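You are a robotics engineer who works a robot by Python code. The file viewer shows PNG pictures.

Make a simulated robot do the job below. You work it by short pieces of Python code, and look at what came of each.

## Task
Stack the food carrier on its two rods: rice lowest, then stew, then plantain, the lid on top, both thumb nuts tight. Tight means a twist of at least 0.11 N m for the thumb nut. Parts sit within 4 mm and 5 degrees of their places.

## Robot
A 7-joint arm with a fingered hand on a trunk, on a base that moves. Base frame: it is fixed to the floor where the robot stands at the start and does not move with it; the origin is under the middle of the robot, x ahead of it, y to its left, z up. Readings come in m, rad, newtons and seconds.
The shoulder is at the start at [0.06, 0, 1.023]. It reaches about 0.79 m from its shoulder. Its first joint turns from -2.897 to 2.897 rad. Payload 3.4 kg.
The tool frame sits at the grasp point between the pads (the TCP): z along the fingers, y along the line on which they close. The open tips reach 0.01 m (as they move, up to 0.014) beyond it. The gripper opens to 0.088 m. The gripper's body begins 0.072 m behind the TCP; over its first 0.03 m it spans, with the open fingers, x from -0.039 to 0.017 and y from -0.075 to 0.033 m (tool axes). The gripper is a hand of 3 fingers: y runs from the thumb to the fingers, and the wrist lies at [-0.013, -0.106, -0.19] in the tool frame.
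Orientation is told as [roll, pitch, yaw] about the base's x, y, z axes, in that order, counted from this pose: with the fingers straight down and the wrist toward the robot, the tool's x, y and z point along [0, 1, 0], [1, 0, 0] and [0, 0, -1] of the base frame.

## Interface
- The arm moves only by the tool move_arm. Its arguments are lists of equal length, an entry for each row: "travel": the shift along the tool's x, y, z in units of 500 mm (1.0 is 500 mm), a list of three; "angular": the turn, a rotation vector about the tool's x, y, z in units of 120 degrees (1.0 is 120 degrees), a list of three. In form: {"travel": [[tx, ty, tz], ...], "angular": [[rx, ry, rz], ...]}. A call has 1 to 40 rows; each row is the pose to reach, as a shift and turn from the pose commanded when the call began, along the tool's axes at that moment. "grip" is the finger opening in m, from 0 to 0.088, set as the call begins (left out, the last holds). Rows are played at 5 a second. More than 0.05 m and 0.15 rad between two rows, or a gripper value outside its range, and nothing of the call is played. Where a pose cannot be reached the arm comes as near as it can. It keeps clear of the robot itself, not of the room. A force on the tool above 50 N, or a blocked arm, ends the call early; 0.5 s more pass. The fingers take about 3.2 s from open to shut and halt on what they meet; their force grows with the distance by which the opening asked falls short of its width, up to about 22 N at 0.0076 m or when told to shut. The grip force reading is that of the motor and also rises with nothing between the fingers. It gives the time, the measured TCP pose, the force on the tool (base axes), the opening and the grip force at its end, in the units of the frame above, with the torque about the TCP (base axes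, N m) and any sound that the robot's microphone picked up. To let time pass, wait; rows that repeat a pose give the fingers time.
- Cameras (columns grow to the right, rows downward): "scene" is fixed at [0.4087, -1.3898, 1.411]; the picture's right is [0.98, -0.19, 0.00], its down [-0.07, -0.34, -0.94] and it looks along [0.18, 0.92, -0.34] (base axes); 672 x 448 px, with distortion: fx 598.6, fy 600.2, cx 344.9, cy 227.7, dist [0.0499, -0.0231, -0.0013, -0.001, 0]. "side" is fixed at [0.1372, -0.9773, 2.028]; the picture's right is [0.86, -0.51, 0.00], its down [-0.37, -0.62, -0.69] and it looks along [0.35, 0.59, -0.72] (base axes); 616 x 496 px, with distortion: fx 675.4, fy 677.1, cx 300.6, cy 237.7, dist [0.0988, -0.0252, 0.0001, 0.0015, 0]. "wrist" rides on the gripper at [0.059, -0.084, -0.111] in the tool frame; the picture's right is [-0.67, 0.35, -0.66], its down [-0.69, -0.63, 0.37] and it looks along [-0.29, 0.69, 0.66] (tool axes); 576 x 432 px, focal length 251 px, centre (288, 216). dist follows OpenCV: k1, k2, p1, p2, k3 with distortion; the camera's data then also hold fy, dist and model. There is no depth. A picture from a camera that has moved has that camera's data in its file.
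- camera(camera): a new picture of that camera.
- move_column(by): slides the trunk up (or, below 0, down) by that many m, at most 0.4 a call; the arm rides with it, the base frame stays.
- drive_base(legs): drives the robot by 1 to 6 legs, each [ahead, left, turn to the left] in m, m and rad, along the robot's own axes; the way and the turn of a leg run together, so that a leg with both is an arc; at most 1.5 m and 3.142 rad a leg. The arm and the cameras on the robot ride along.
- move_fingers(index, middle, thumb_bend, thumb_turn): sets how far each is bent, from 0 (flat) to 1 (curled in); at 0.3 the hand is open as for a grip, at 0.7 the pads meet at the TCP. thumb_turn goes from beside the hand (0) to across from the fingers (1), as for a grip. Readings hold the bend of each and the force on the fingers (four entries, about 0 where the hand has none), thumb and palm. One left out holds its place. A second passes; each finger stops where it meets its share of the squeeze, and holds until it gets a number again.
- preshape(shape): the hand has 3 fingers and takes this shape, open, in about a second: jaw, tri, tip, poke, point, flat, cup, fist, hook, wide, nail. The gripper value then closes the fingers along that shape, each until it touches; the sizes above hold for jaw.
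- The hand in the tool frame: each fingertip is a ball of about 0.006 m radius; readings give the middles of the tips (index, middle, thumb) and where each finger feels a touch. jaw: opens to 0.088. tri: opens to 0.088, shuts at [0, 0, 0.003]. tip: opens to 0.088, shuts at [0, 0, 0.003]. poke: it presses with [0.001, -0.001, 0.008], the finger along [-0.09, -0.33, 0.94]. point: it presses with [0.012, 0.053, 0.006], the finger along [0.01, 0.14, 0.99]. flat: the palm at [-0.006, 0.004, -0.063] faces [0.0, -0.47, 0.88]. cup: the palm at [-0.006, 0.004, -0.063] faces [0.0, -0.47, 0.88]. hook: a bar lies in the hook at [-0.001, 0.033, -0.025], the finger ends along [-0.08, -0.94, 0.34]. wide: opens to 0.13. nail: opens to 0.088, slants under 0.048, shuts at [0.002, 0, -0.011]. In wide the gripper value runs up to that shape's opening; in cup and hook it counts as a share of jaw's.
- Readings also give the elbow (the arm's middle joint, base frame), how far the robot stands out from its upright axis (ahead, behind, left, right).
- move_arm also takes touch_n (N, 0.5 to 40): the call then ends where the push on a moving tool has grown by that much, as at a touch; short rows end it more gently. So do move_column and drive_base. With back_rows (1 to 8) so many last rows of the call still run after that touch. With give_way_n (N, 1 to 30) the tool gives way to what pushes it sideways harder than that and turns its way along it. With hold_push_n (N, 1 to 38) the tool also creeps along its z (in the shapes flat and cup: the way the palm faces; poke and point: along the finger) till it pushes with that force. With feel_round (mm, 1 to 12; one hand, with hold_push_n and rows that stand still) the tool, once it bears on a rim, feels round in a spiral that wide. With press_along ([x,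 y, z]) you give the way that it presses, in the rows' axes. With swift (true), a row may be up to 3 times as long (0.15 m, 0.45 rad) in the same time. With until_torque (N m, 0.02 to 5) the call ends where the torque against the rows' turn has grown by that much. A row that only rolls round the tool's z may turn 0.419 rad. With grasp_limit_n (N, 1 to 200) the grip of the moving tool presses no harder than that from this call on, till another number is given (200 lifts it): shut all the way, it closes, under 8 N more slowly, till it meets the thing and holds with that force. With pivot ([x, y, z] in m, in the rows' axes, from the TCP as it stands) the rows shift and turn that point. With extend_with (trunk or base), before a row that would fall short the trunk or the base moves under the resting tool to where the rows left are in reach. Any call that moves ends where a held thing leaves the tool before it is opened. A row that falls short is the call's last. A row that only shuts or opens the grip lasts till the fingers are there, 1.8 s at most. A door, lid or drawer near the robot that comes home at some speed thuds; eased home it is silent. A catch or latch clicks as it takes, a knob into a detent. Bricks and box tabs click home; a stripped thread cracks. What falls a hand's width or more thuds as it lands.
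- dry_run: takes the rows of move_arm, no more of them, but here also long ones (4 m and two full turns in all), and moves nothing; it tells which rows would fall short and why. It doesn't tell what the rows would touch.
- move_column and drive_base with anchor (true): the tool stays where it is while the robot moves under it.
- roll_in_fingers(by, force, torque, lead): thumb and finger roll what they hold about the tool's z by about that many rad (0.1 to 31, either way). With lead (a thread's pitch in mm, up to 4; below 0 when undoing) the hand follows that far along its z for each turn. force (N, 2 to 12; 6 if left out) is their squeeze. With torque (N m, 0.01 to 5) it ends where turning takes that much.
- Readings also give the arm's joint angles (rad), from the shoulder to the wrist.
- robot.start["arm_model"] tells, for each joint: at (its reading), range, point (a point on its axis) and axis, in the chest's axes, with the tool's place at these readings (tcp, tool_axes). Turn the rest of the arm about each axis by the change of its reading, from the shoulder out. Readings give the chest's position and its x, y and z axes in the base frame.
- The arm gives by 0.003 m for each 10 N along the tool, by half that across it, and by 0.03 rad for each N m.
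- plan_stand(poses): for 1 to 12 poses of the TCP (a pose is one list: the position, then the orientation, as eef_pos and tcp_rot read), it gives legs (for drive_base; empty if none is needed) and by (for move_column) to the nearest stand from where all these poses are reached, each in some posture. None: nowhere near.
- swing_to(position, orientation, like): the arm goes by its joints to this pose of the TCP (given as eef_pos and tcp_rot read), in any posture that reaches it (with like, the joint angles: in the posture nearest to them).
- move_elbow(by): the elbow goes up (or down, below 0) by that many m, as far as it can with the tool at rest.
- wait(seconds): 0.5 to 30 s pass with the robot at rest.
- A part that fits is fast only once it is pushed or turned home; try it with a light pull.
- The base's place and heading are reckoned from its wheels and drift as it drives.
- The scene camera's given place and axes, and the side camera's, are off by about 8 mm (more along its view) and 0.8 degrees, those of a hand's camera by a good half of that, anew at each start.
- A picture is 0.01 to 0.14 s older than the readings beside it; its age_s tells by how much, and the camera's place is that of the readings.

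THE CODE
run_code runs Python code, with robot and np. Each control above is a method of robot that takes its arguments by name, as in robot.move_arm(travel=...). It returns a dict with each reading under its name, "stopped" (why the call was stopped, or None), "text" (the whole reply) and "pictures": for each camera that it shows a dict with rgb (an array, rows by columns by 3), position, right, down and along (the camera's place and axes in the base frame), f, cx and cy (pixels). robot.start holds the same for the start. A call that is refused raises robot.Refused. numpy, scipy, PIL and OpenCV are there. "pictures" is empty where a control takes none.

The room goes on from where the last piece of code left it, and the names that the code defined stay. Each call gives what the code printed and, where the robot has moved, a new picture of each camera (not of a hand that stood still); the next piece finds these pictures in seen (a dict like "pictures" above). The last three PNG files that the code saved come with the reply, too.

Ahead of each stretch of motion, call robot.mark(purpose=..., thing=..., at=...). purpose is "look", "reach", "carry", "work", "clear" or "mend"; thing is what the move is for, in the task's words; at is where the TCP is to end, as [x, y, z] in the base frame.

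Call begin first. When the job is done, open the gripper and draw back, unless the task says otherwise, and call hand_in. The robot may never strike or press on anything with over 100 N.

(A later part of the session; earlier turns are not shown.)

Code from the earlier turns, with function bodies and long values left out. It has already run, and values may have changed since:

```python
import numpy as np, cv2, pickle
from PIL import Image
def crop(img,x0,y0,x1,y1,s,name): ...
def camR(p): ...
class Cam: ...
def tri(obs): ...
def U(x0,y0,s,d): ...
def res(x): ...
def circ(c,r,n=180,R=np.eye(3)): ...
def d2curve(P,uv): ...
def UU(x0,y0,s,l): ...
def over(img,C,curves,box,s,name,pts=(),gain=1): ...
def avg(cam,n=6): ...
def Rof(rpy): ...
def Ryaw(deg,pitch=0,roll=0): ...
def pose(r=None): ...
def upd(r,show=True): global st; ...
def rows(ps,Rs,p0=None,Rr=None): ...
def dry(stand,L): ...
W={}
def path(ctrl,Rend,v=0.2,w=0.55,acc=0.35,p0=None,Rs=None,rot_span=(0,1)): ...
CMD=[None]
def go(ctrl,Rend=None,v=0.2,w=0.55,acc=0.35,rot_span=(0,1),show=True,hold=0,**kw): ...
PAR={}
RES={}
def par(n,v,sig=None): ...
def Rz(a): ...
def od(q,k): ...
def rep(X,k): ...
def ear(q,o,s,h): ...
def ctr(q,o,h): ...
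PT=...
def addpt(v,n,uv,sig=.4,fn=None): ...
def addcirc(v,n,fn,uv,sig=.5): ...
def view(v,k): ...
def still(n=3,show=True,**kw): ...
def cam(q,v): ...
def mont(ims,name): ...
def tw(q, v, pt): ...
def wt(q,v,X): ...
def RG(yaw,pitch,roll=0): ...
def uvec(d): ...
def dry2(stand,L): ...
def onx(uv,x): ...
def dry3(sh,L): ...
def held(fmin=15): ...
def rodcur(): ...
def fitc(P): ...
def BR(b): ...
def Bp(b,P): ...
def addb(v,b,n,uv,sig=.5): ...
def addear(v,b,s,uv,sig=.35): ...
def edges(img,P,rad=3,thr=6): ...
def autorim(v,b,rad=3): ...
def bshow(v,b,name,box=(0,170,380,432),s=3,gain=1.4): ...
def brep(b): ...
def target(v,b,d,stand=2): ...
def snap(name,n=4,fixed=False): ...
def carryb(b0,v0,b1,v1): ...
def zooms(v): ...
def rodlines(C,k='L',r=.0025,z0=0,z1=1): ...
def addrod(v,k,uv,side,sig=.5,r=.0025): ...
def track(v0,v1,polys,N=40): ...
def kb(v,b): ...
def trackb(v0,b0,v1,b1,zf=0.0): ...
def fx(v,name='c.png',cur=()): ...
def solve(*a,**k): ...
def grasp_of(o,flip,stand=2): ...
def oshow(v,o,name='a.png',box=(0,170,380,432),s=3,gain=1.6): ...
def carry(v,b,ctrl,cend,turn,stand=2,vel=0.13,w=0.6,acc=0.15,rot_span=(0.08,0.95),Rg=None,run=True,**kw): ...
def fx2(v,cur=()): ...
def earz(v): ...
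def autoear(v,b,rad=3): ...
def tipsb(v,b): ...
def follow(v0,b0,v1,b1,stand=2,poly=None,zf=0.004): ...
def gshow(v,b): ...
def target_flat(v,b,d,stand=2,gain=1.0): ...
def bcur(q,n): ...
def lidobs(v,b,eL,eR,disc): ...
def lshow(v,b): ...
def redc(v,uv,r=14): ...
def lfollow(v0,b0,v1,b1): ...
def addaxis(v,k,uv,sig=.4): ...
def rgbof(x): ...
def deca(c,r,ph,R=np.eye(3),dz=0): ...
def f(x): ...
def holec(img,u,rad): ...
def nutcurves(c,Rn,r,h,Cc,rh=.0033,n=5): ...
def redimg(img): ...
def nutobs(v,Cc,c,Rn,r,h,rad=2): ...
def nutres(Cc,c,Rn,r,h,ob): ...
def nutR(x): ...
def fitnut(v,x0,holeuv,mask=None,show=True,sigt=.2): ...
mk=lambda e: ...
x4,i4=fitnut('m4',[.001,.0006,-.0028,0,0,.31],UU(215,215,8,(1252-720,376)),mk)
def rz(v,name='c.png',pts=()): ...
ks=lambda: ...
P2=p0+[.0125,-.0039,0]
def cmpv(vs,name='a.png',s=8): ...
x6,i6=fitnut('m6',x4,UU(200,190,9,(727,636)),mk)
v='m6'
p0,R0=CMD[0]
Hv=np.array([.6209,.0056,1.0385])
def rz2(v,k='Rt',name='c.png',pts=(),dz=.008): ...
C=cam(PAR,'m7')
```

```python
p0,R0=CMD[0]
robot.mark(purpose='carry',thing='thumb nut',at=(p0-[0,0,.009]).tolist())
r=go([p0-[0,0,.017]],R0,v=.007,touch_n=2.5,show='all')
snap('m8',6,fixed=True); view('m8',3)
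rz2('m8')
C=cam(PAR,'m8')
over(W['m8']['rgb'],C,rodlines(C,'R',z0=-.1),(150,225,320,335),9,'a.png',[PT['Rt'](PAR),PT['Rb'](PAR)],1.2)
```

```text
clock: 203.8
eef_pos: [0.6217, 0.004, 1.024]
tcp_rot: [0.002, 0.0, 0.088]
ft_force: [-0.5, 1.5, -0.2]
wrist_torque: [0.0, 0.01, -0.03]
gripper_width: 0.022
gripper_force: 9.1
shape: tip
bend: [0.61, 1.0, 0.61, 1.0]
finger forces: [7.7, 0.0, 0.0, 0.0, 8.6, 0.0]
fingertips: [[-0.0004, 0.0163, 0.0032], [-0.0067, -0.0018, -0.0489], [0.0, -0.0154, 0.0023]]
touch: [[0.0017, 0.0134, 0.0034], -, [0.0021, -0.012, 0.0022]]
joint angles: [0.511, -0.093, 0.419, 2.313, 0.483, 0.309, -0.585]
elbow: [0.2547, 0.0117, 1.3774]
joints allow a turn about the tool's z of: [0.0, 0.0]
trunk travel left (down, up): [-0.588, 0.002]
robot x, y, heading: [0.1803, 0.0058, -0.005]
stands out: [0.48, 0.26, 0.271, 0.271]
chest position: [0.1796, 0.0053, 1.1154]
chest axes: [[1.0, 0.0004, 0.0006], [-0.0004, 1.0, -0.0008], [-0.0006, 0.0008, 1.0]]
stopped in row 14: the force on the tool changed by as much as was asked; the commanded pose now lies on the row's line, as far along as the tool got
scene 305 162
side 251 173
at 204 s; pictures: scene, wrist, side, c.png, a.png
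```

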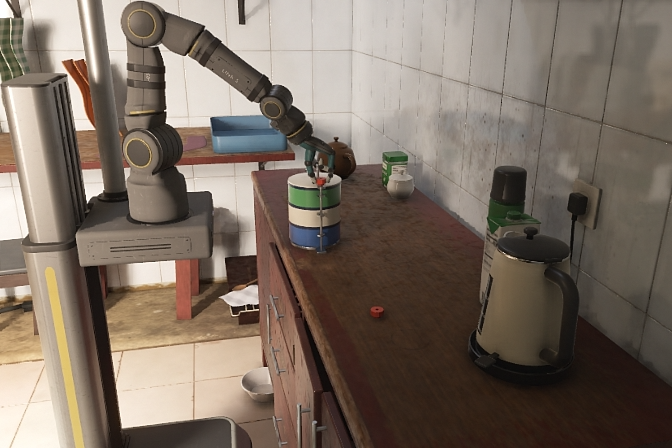

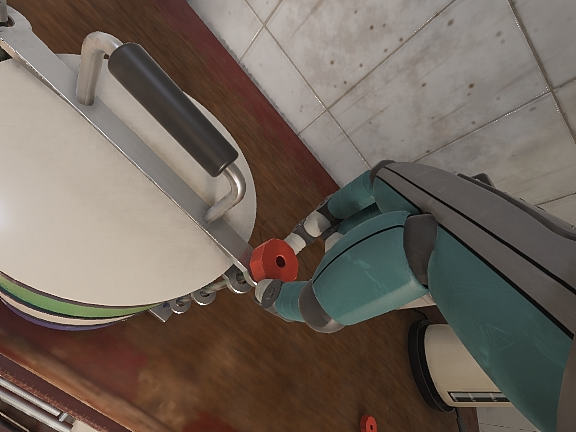

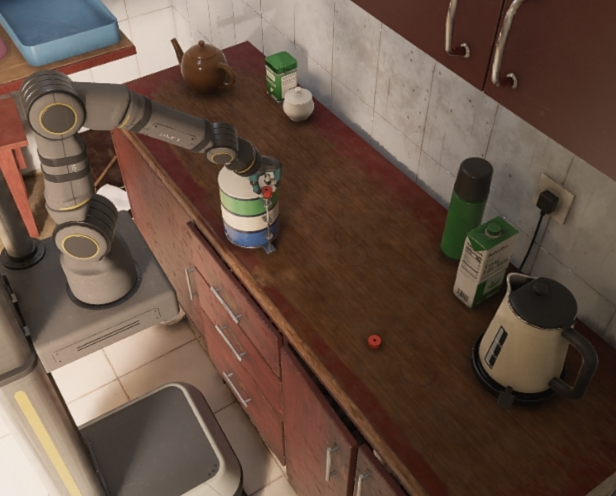

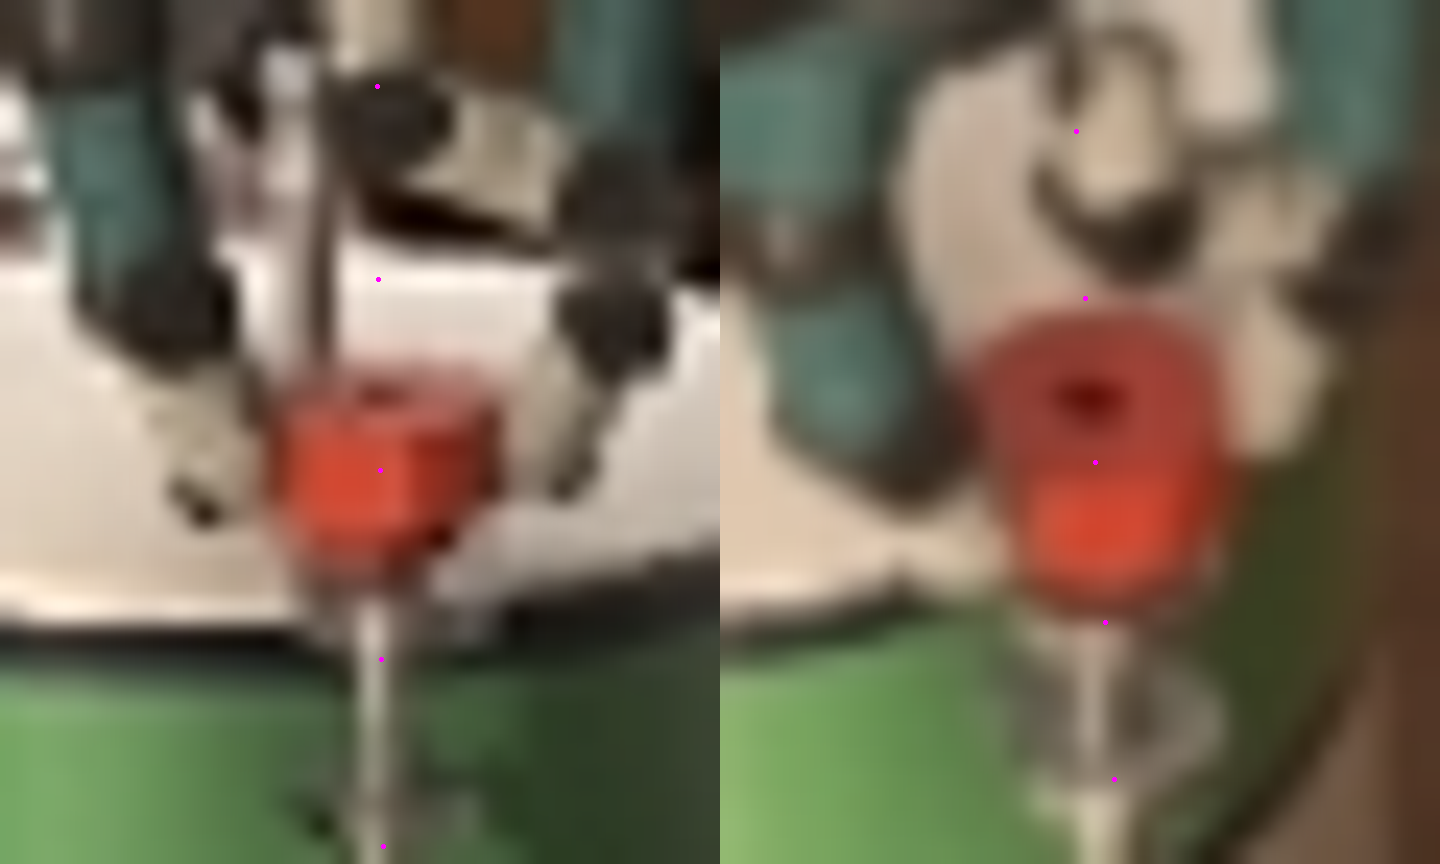

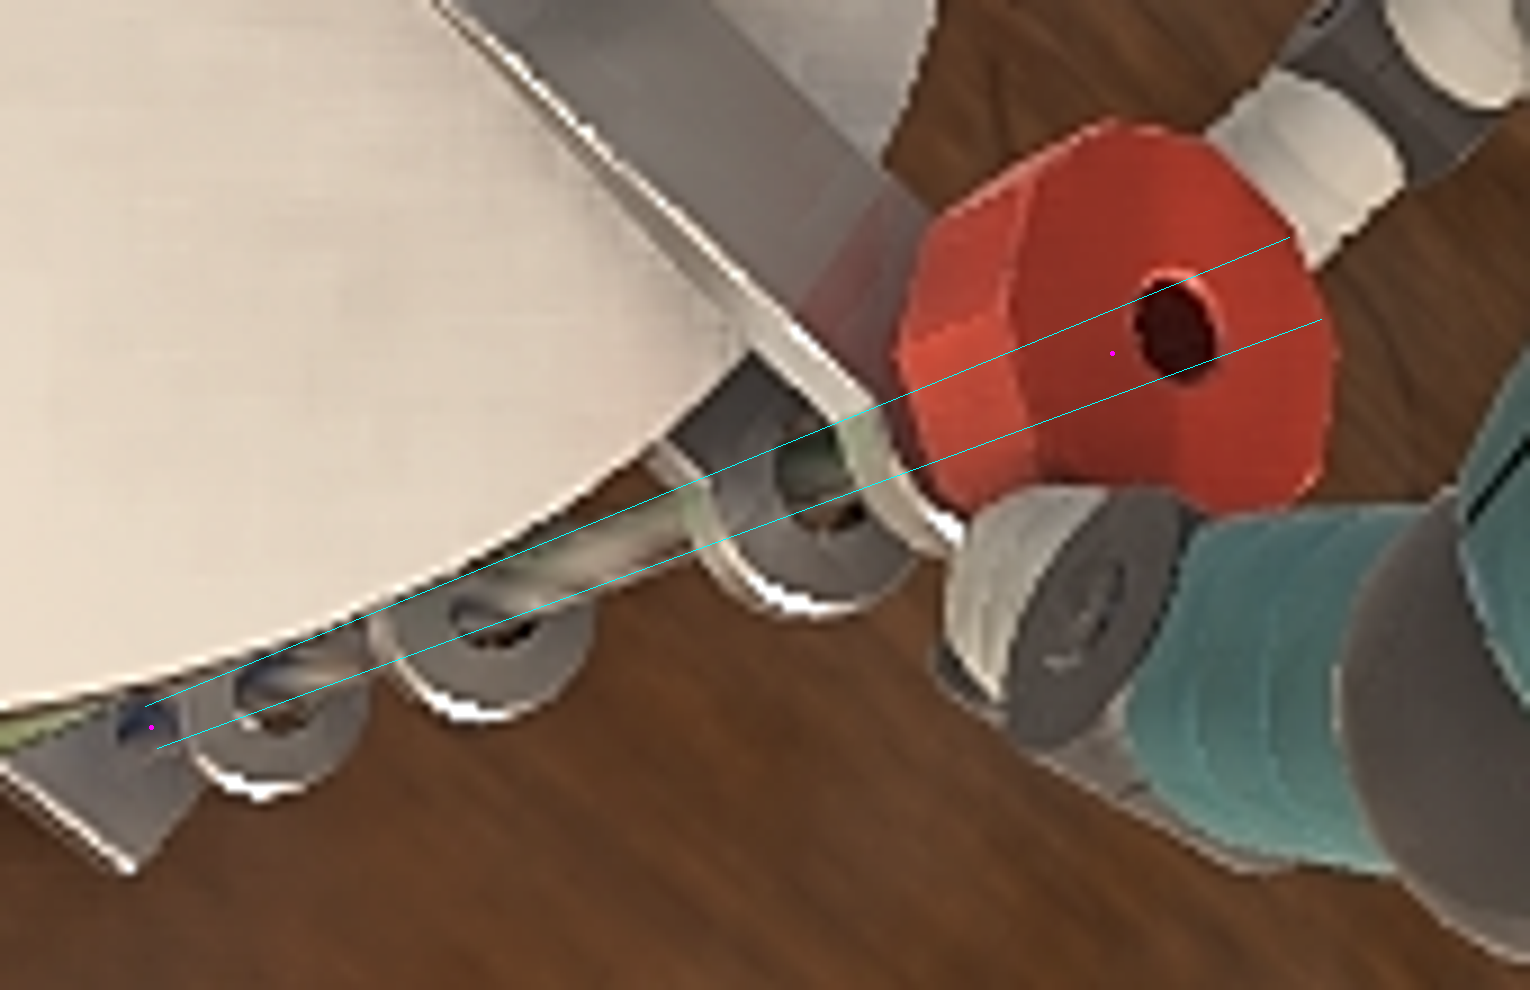

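```python
x8,_=fitnut('m8',x6,UU(150,225,9,(1177,327)),mk)
p,R=pose()
robot.mark(purpose='work',thing='thumb nut',at=(p+[0,.002,-.003]).tolist())
r=go([p+[0,.002,-.0005]],R,v=.01); CMD[0]=None
assert r['stopped'] is None
r=robot.roll_in_fingers(by=3.14,lead=1.0,torque=0.15); upd(r,False); print(r['text'])
snap('m9',6,fixed=True); view('m9',3)
rz2('m9')
C=cam(PAR,'m9')
over(W['m9']['rgb'],C,rodlines(C,'R',z0=-.1),(150,205,330,335),8,'a.png',[PT['Rt'](PAR),PT['Rb'](PAR)],1.2)
```

```text
m8 top [ 0.0035 -0.0003 -0.0037] ang [ 0.   1.8 16.5] bottom [ 0.0035 -0.0008  0.0123] rms 0.13 sd [0.0001 0.0003 0.0004 0.01   0.0113 0.0142]
{'stopped': None, 'clock': 204.5, 'eef_pos': [0.623, 0.0067, 1.0256], 'tcp_rot': [0.001, 0.0, 0.086], 'ft_force': [0.0, -1.8, 0.6], 'wrist_torque': [0.01, 0.0, -0.01], 'gripper_width': 0.0214, 'gripper_force': 7.5, 'finger forces': [6.5, 0.1, 0.1, 0.0, 6.3, 0.0], 'fingertips': [[-0.0002, 0.0169, 0.0036], [-0.0067, -0.0018, -0.0489], [0.0, -0.0154, 0.0023]]}
  extra {'touch': [[0.0002, 0.0135, 0.0027], None, [0.0002, -0.0118, 0.0027]], "joints allow a turn about the tool's z of": [0.0, 0.0]}
clock: 215.3
eef_pos: [0.6221, 0.0071, 1.0242]
tcp_rot: [0.002, 0.0, 0.086]
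ft_force: [0.0, 0.2, -0.4]
wrist_torque: [0.02, 0.0, 0.01]
gripper_width: 0.0262
gripper_force: 0.1
shape: tip
bend: [0.56, 0.96, 0.62, 1.0]
finger forces: [0.0, 0.1, 0.0, 0.0, 0.0, 0.1]
fingertips: [[0.0066, 0.0219, 0.0029], [-0.0067, -0.0016, -0.0429], [-0.0073, -0.0188, 0.0036]]
joint angles: [0.511, -0.094, 0.424, 2.314, 0.475, 0.307, -0.571]
elbow: [0.2538, 0.0125, 1.3751]
trunk travel left (down, up): [-0.588, 0.002]
robot x, y, heading: [0.1803, 0.0058, -0.005]
stands out: [0.483, 0.26, 0.27, 0.271]
chest position: [0.1797, 0.005, 1.1154]
chest axes: [[1.0, 0.0003, 0.0005], [-0.0003, 1.0, -0.0005], [-0.0005, 0.0005, 1.0]]
fingers rolled: 3.124
strokes: 5
scene 305 162
side 251 173
at 215 s; pictures: scene, wrist, side, c.png, a.png
```

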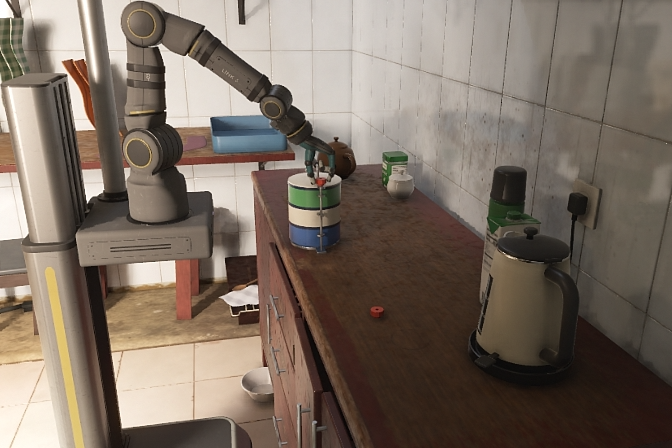

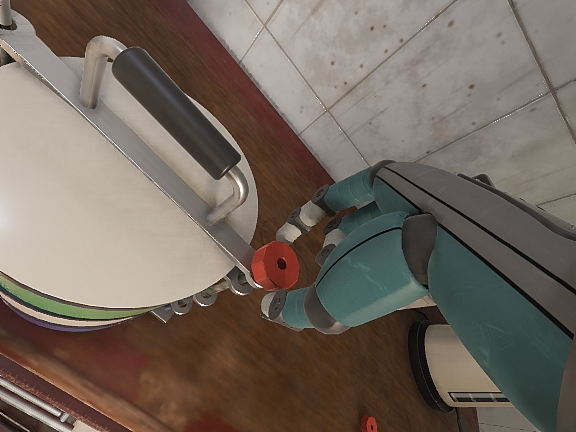

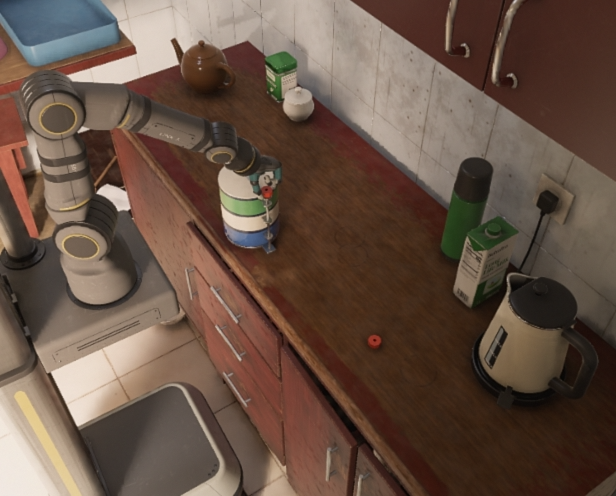

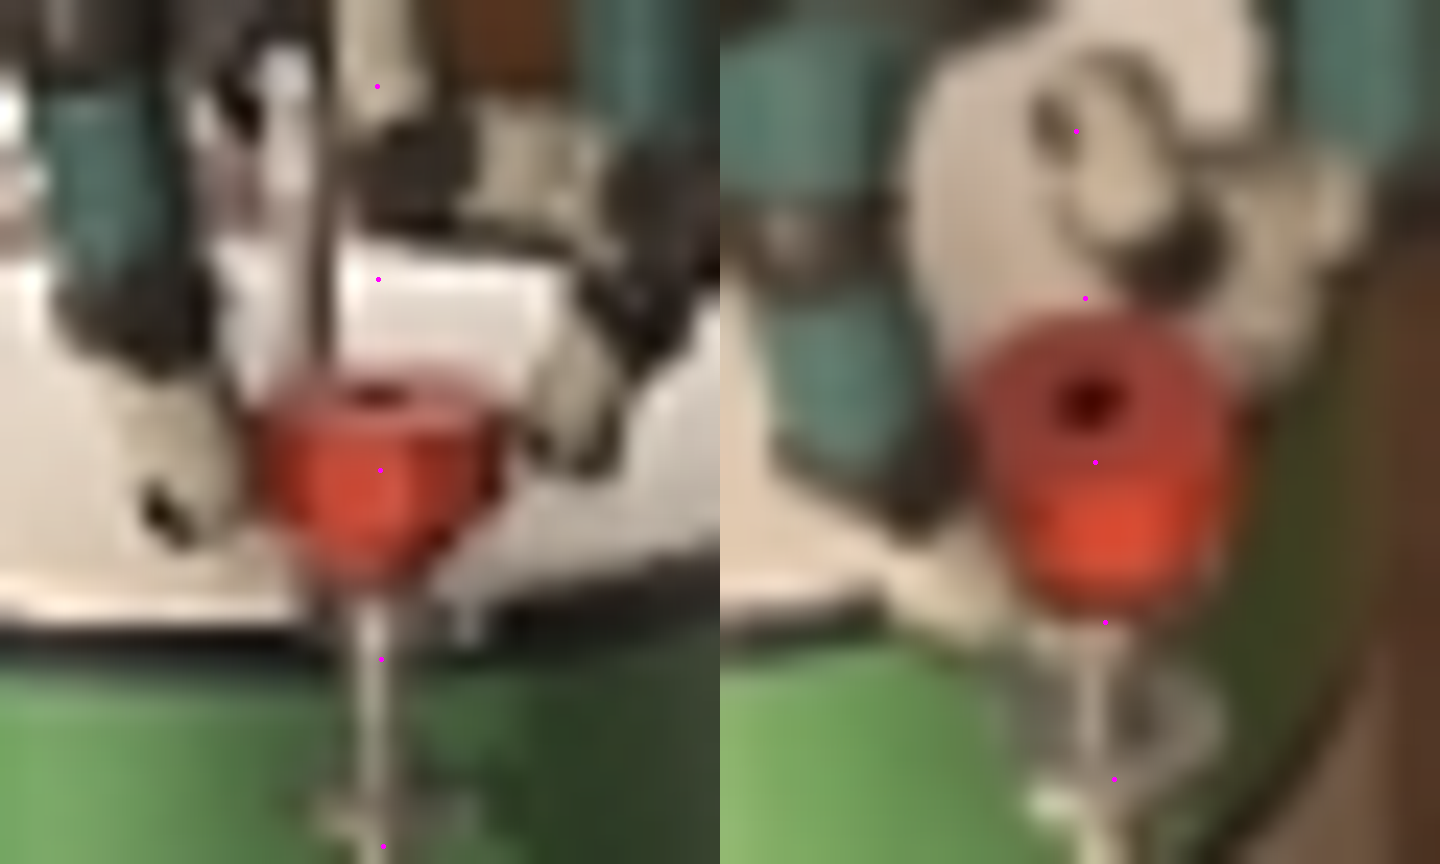

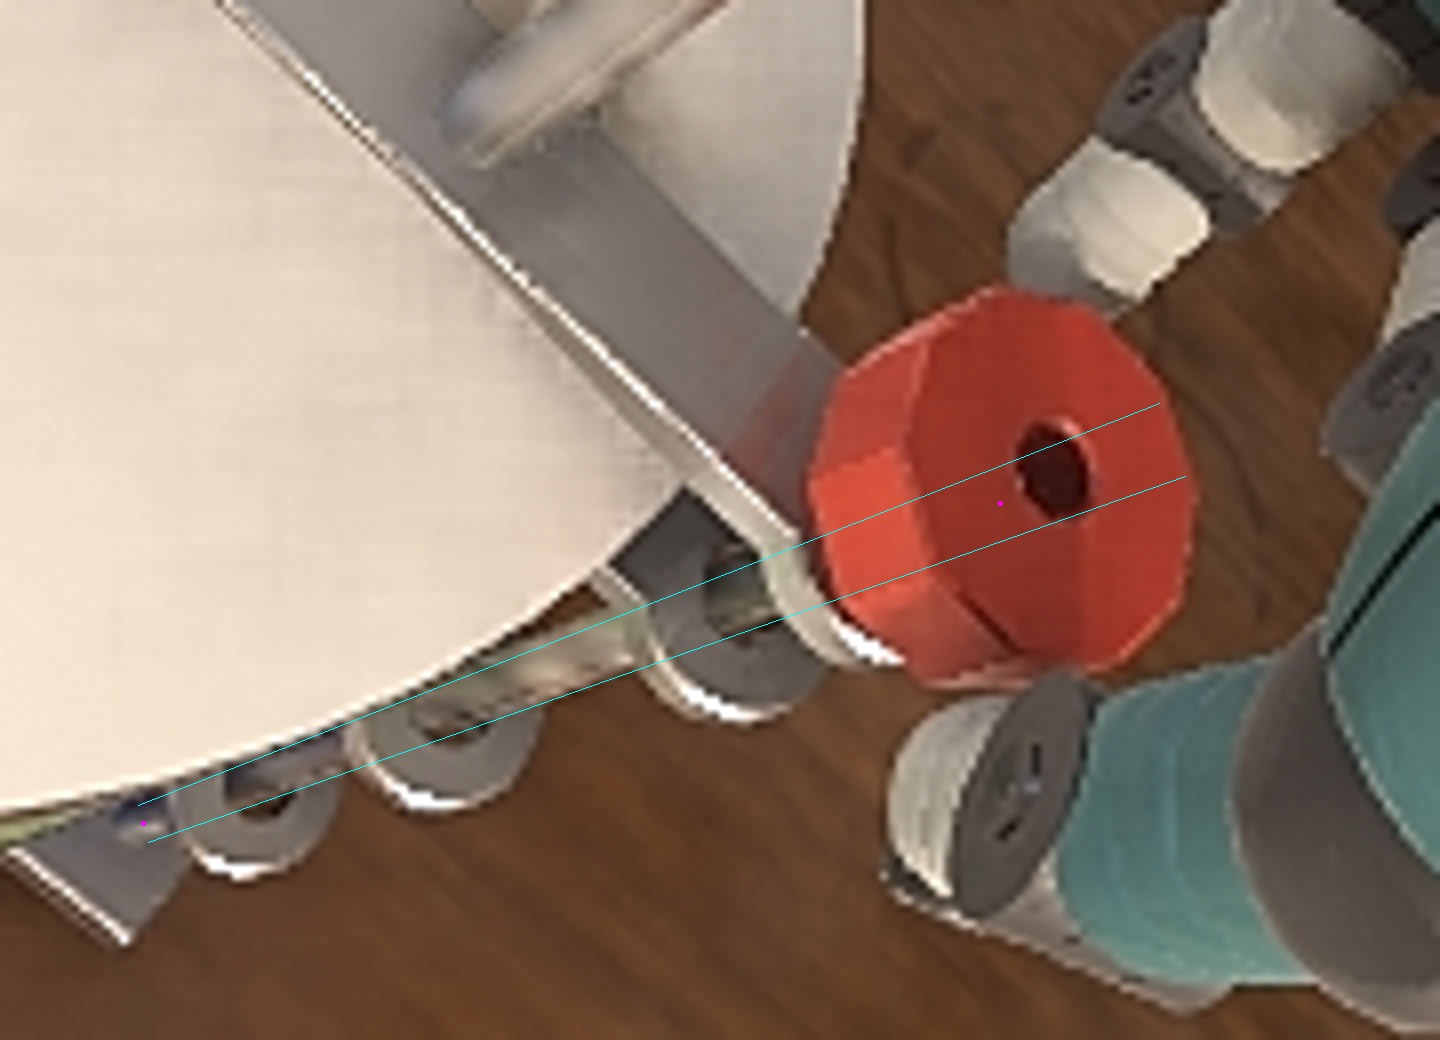

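```python
def nutz(v,k='Rt',z0=1.0275):
    o=[]
    for nm in('scene','side'):
        Cf=cam(PAR,nm); X=PT[k](PAR).copy(); X[2]=z0; u=holec(W[v][nm]['rgb'],Cf.proj(X),2.0)
        u0=Cf.proj(X); du=Cf.proj(X+[0,0,.001])-u0; o.append(round(z0*1e3+(u[1]-u0[1])/du[1],2))
    return o
par('L9',PAR['L7']+[.0005,-.0013,0,0,0,0],[.003]*3+[.05]*3)
def lidedges(v,b,side='R'):
    C=cam(PAR,v); P=C.proj(Bp(PAR[b],bcur(PAR,'disc'))); E=edges(W[v]['rgb'],P,3,40)
    ok=~np.isnan(E[:,0])&(((P[:,1]>278)&(P[:,0]<222))|((P[:,0]>243)&(P[:,1]>170)&(P[:,1]<240))|((P[:,0]>48)&(P[:,0]<76)&(P[:,1]<100)))
    addb(v,b,'disc',E[ok][::2],.6)
    P=C.proj(Bp(PAR[b],bcur(PAR,'earR'))); E2=edges(W[v]['rgb'],P,2,20)
    return E[ok]
PM=[[(40,5),(150,5),(240,100),(310,180),(280,205),(262,165),(215,85),(130,25),(50,35)],[(60,355),(200,325),(260,335),(330,370),(330,425),(230,425),(130,385)]]
track('m4','m7',[[(40,10),(140,10),(230,100),(300,180),(275,215),(255,170),(200,100),(130,55),(45,45)],PM[1]]); track('m7','m8',PM); track('m8','m9',PM)
addpt('m7','Lt',UU(0,0,12,(35,245)),.8)
for it in range(2):
    for v in('m7','m8','m9'): lidedges(v,'L9')
    solve(['e_m7','e_m8','e_m9','L9'],[k for k in RES if k[0] in('m7','m8','m9')],show=it==1)
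brep('L9')
x9,i9=fitnut('m9',[.0015,0,-.003,0,0,.35],UU(150,205,8,(1055,468)),lambda e:(e[:,1]>288)&(e[:,0]>272)); i9.save('a.png')
for v,x_ in(('m8',x8),('m9',x9)):
    C=cam(PAR,v); X=tw(PAR,v,x_[:3]); d=X-C.t; Rt_=PT['Rt'](PAR); s=((Rt_-C.t)[:2]@d[:2])/(d[:2]@d[:2])
    print(v,nutz(v),X,C.t+s*d,wt(PAR,v,Rt_))
```

```text
tracked 34 [ 1.5705 -0.214 ] [0.4709 0.3225]
tracked 31 [-1.1413 -0.5919] [0.353  0.2341]
tracked 35 [-0.0224  1.279 ] [0.286  0.3492]
cost 25.0 n 288  []
cost 25.7 n 289  ["('m7', 'L9disc')"]
L9 [ 0.6163  0.0924  1.0074 -0.0108  0.003   1.6217] +- [0.0002 0.0002 0.0004 0.0084 0.0049 0.05  ]
tilt/yaw deg [-0.6197  0.1709 92.9141] rod yaw 92.76979017574713 
 L ear-tip mm [ -0.1938  -0.0911 -12.8718] R [  0.2223  -0.0697 -12.3752]
m9 top [ 0.0017 -0.0005 -0.0028] ang [ 0.6  0.1 16.1] bottom [ 0.0018 -0.0005  0.0132] rms 0.23 sd [0.0001 0.0001 0.0002 0.0095 0.0111 0.013 ]
m8 [np.float64(1027.86), np.float64(1027.76)] [0.6191 0.0102 1.0289] [0.6204 0.0095 1.0273] [0.0024 0.0008 0.0052]
m9 [np.float64(1027.78), np.float64(1027.2)] [0.6189 0.0101 1.0283] [0.6203 0.0093 1.0266] [0.0007 0.0008 0.0054]
at 215 s; pictures: a.png
```

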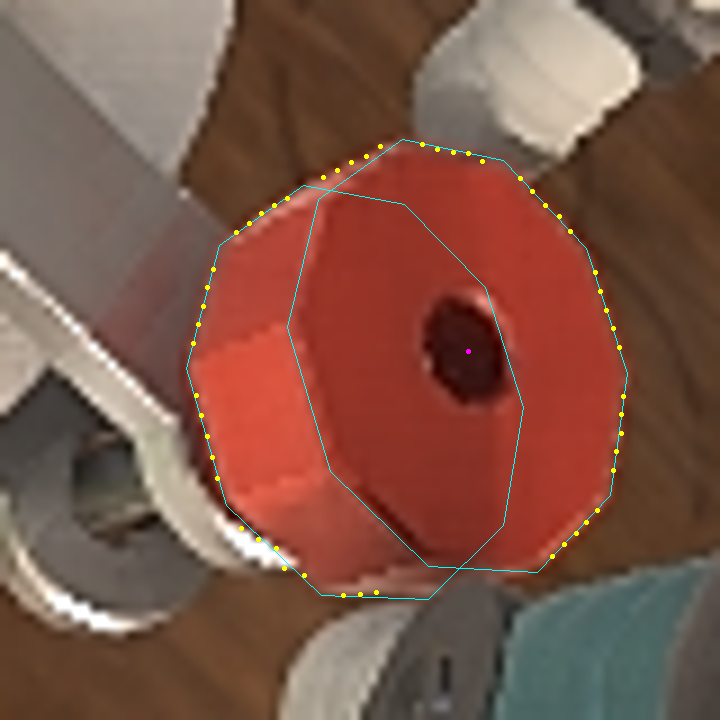

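```python
def roll(**kw):
    r=robot.roll_in_fingers(**kw); upd(r,False); CMD[0]=None
    print('\n'.join(l for l in r['text'].split('\n') if l.split(':')[0] not in('shape','bend','elbow','trunk travel left (down, up)','robot x, y, heading','stands out','chest position','chest axes'))); print('stopped',r['stopped'])
    return r
def lookR(v0,v,x0):
    snap(v,6,fixed=True); view(v,3); track(v0,v,PM); solve(['e_'+v],[(v,'trk'+v0)],show=False)
    lidedges(v,'L9'); print('lid res',np.abs(RES[v,'L9disc'][1](PAR,cam(PAR,v))).mean().round(2)); solve(['e_'+v],[k for k in RES if k[0]==v],show=False)
    rz2(v); C=cam(PAR,v)
    over(W[v]['rgb'],C,[Bp(PAR['L9'],bcur(PAR,n)) for n in('disc','earR','earL')],(0,0,340,340),4,'a.png',[PT['Rt'](PAR),PT['Rb'](PAR)],1.1)
    u=holec(W[v]['rgb'],cam(PAR,'tool').proj(np.array(x0[:3])),8); x_,im=fitnut(v,x0,u+[.2,-.2],lambda e:(e[:,1]>286)&(e[:,0]>262)); im.save('b.png')
    X=tw(PAR,v,x_[:3]); d=X-C.t; Rt_=PT['Rt'](PAR); s=((Rt_-C.t)[:2]@d[:2])/(d[:2]@d[:2]); print(v,nutz(v,z0=(C.t+s*d)[2]),C.t+s*d)
    return x_
p,R=pose()
robot.mark(purpose='work',thing='thumb nut',at=(p+[0,0,-.002]).tolist())
r=roll(by=12.6,lead=1.0,torque=0.15)
x10=lookR('m9','m10',x9)
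```

```text
clock: 253.7
eef_pos: [0.6217, 0.0061, 1.0235]
tcp_rot: [0.002, 0.0, 0.086]
ft_force: [0.5, 0.9, -0.8]
mean force: [-1.62, -0.57, -0.02]
wrist_torque: [0.0, 0.03, 0.0]
gripper_width: 0.0237
gripper_force: 0.0
finger forces: [0.0, 0.0, 0.0, 0.0, 0.0, 0.0]
fingertips: [[0.0066, 0.02, 0.0041], [-0.0073, -0.0021, -0.0437], [-0.0063, -0.0199, 0.0025]]
joint angles: [0.51, -0.091, 0.424, 2.316, 0.476, 0.3, -0.572]
fingers rolled: 12.584
strokes: 18
stopped None
tracked 35 [ 1.142  -0.6758] [0.4356 0.3179]
cost 11.2 n 76  []
lid res 0.49
cost 12.4 n 97  []
scene 305 162
side 251 173
m10 top [ 0.0014 -0.0006 -0.0016] ang [ 0.4 -0.9 27.5] bottom [ 0.0015 -0.0004  0.0143] rms 0.32 sd [0.0001 0.0002 0.0003 0.0122 0.0113 0.0169]
m10 [np.float64(1025.32), np.float64(1025.53)] [0.6202 0.0092 1.0234]
at 254 s; pictures: scene, wrist, side, c.png, a.png, b.png
```

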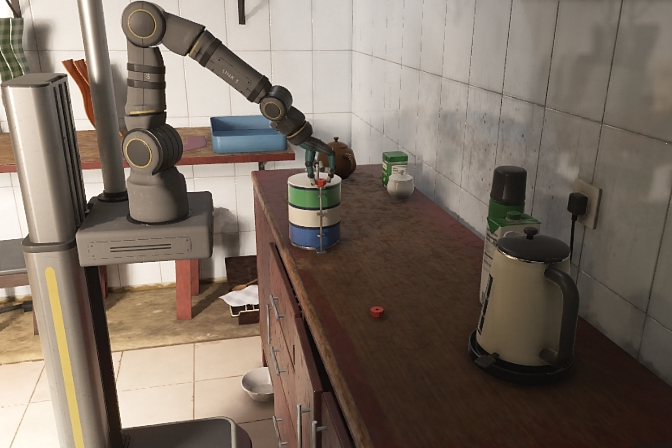

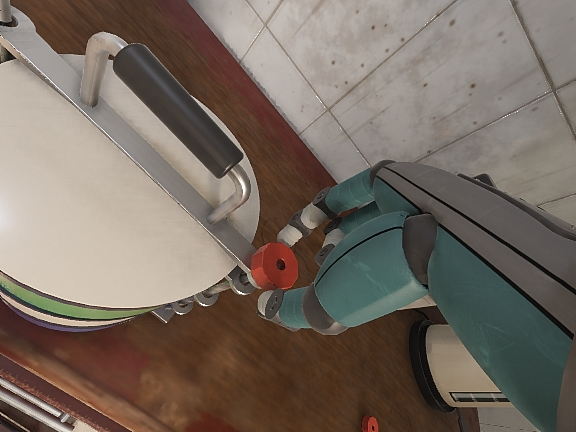

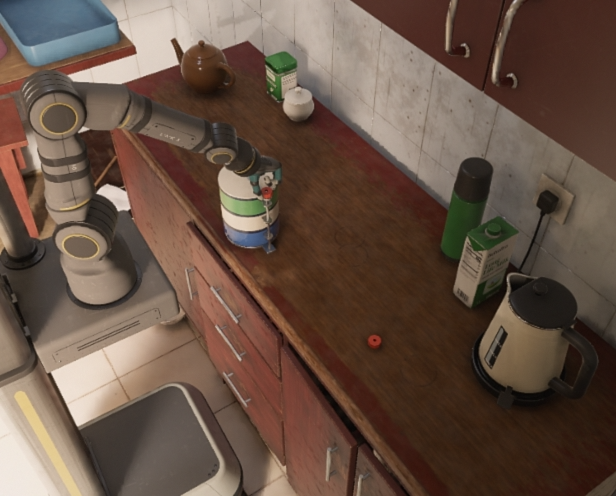

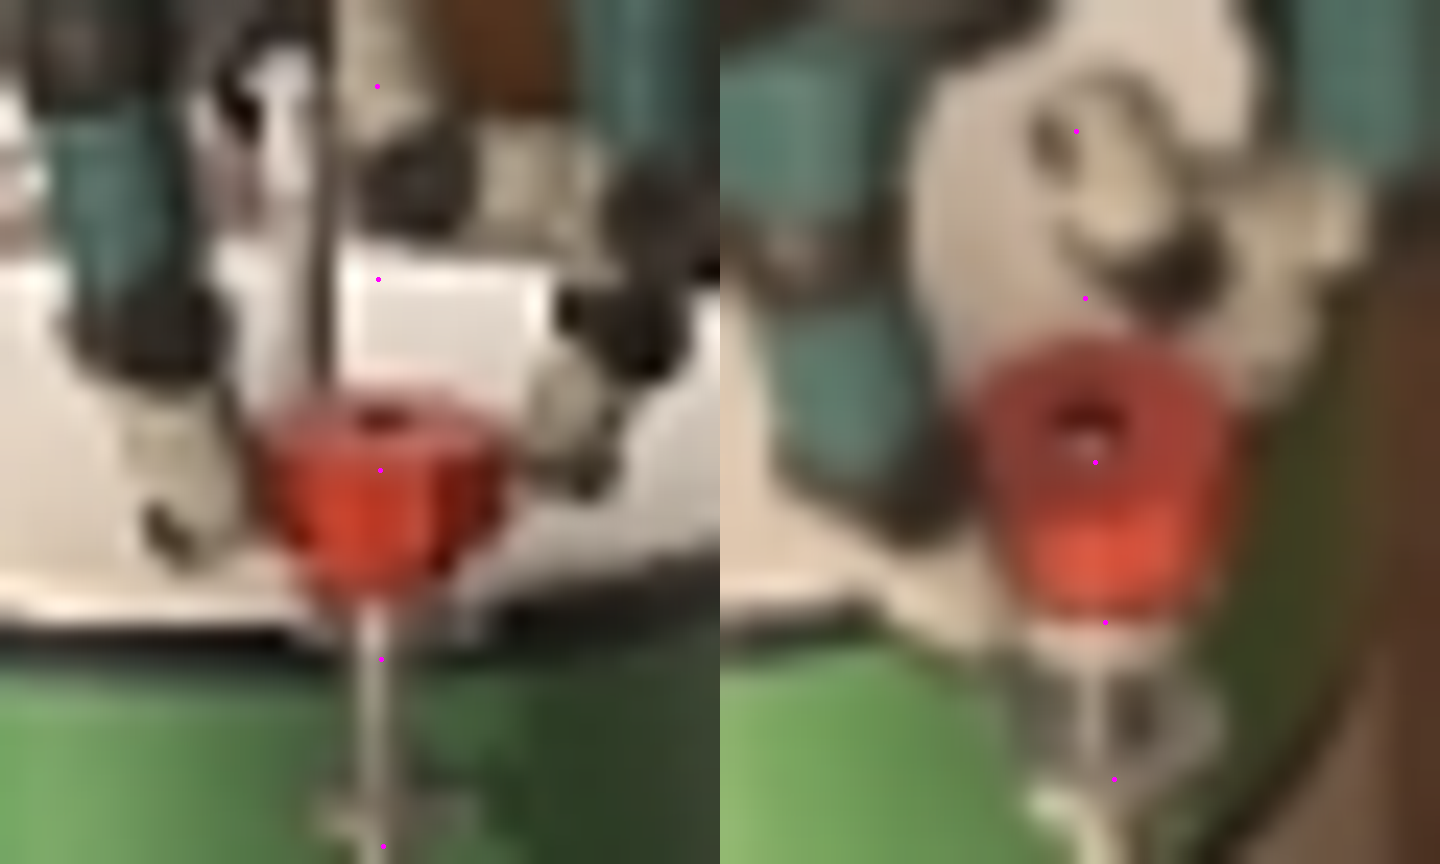

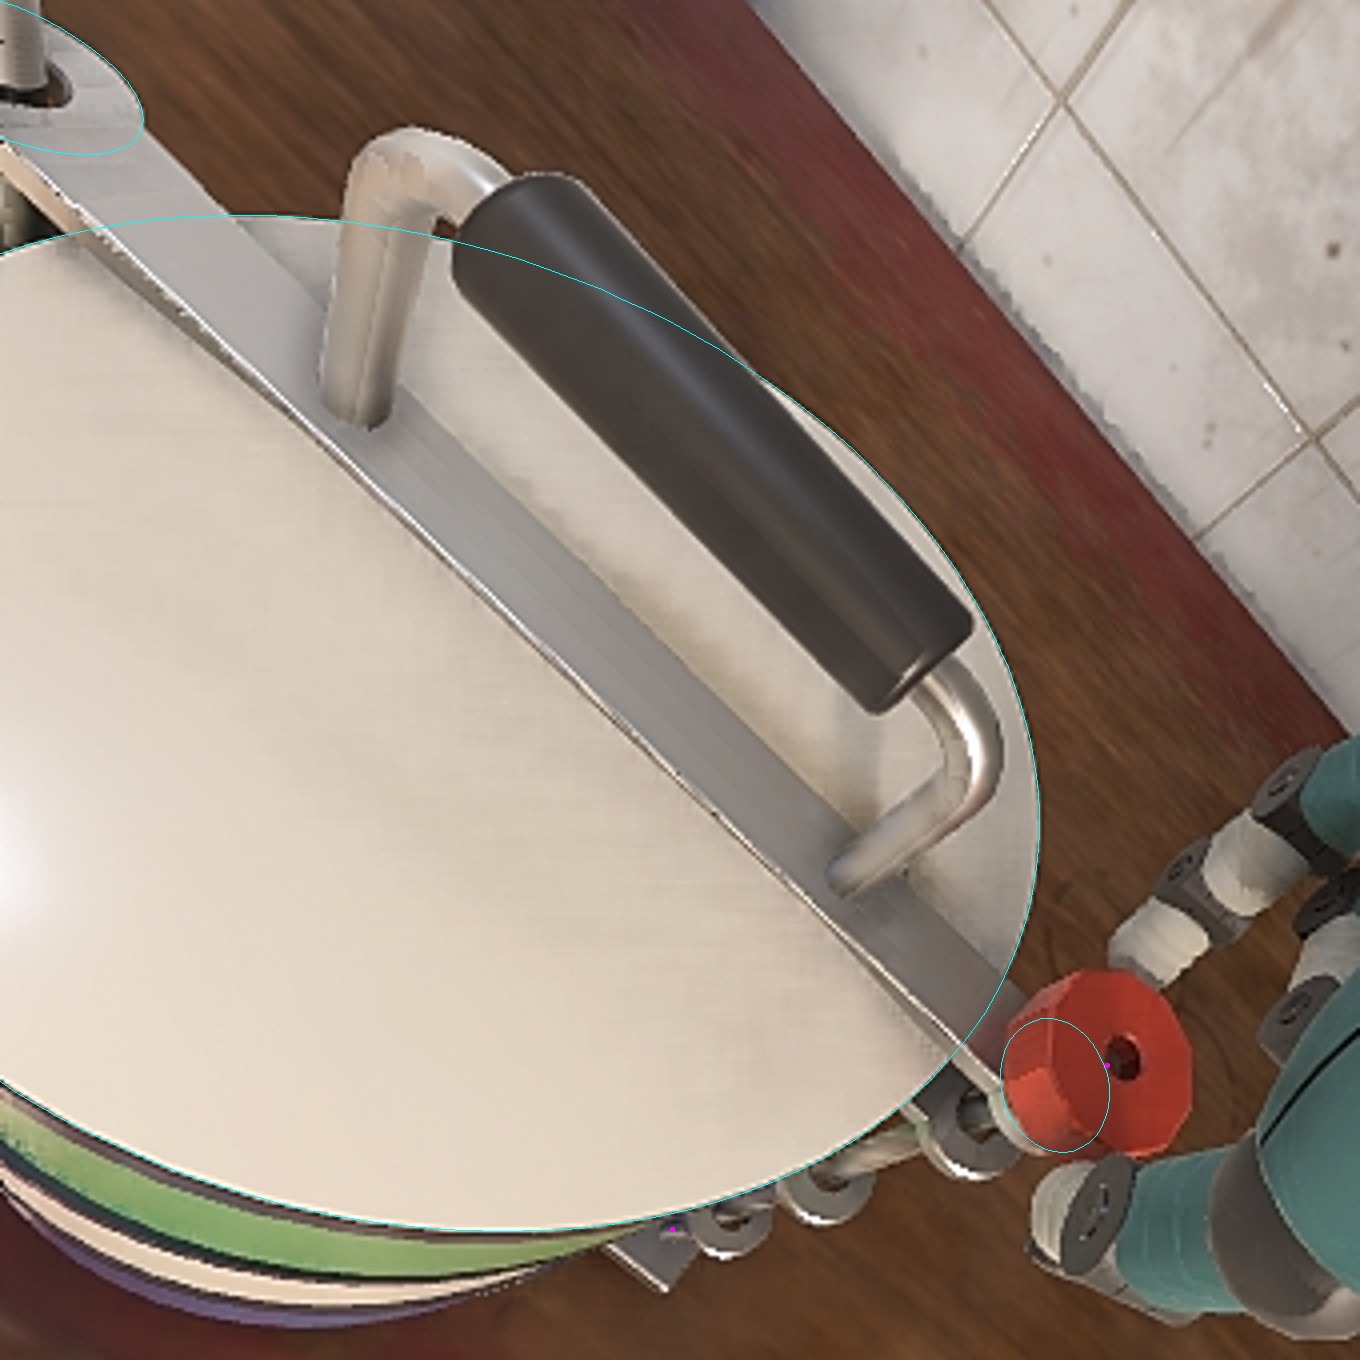

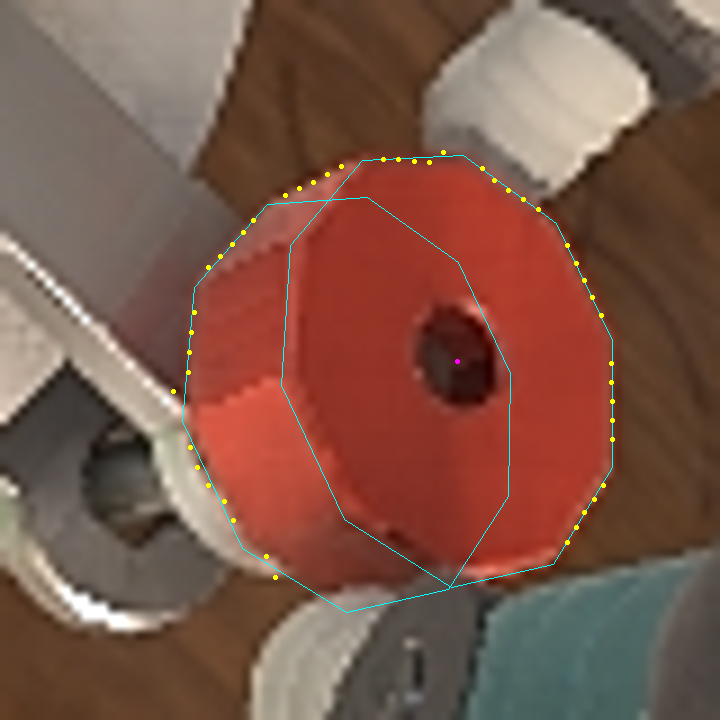

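```python
p,R=pose()
robot.mark(purpose='work',thing='thumb nut',at=(p+[0,0,-.001]).tolist())
r=roll(by=6.3,lead=1.5,torque=0.17,force=10)
x11=lookR('m10','m11',x10)
```

```text
clock: 287.8
eef_pos: [0.6207, 0.009, 1.0215]
tcp_rot: [-0.005, 0.002, 0.078]
ft_force: [0.5, 0.2, 0.2]
wrist_torque: [0.01, -0.01, 0.03]
gripper_width: 0.043
gripper_force: 0.0
finger forces: [0.0, 0.0, 0.0, 0.0, 0.1, 0.0]
fingertips: [[-0.0002, 0.0268, 0.0029], [-0.0074, -0.0033, -0.039], [0.0003, -0.0281, 0.0026]]
joint angles: [0.489, -0.093, 0.415, 2.323, 0.426, 0.288, -0.511]
fingers rolled: 6.161
strokes: 10
stopped: the twist at the wrist rose to the torque asked for
stopped the twist at the wrist rose to the torque asked for
tracked 23 [0.0012 0.2087] [0.375  0.5338]
cost 11.2 n 52  ["('m11', 'trkm10')"]
lid res 1.93
cost 29.2 n 71  ["('m11', 'trkm10')", "('m11', 'L9disc')"]
scene 305 162
side 251 173
m11 top [ 0.      0.0001 -0.0019] ang [ 1.2  0.1 21.9] bottom [0.0003 0.0001 0.014 ] rms 0.3 sd [0.0001 0.0002 0.0003 0.0101 0.0095 0.0147]
m11 [np.float64(1023.83), np.float64(1024.75)] [0.6202 0.0092 1.0216]
at 288 s; pictures: scene, wrist, side, c.png, a.png, b.png
```

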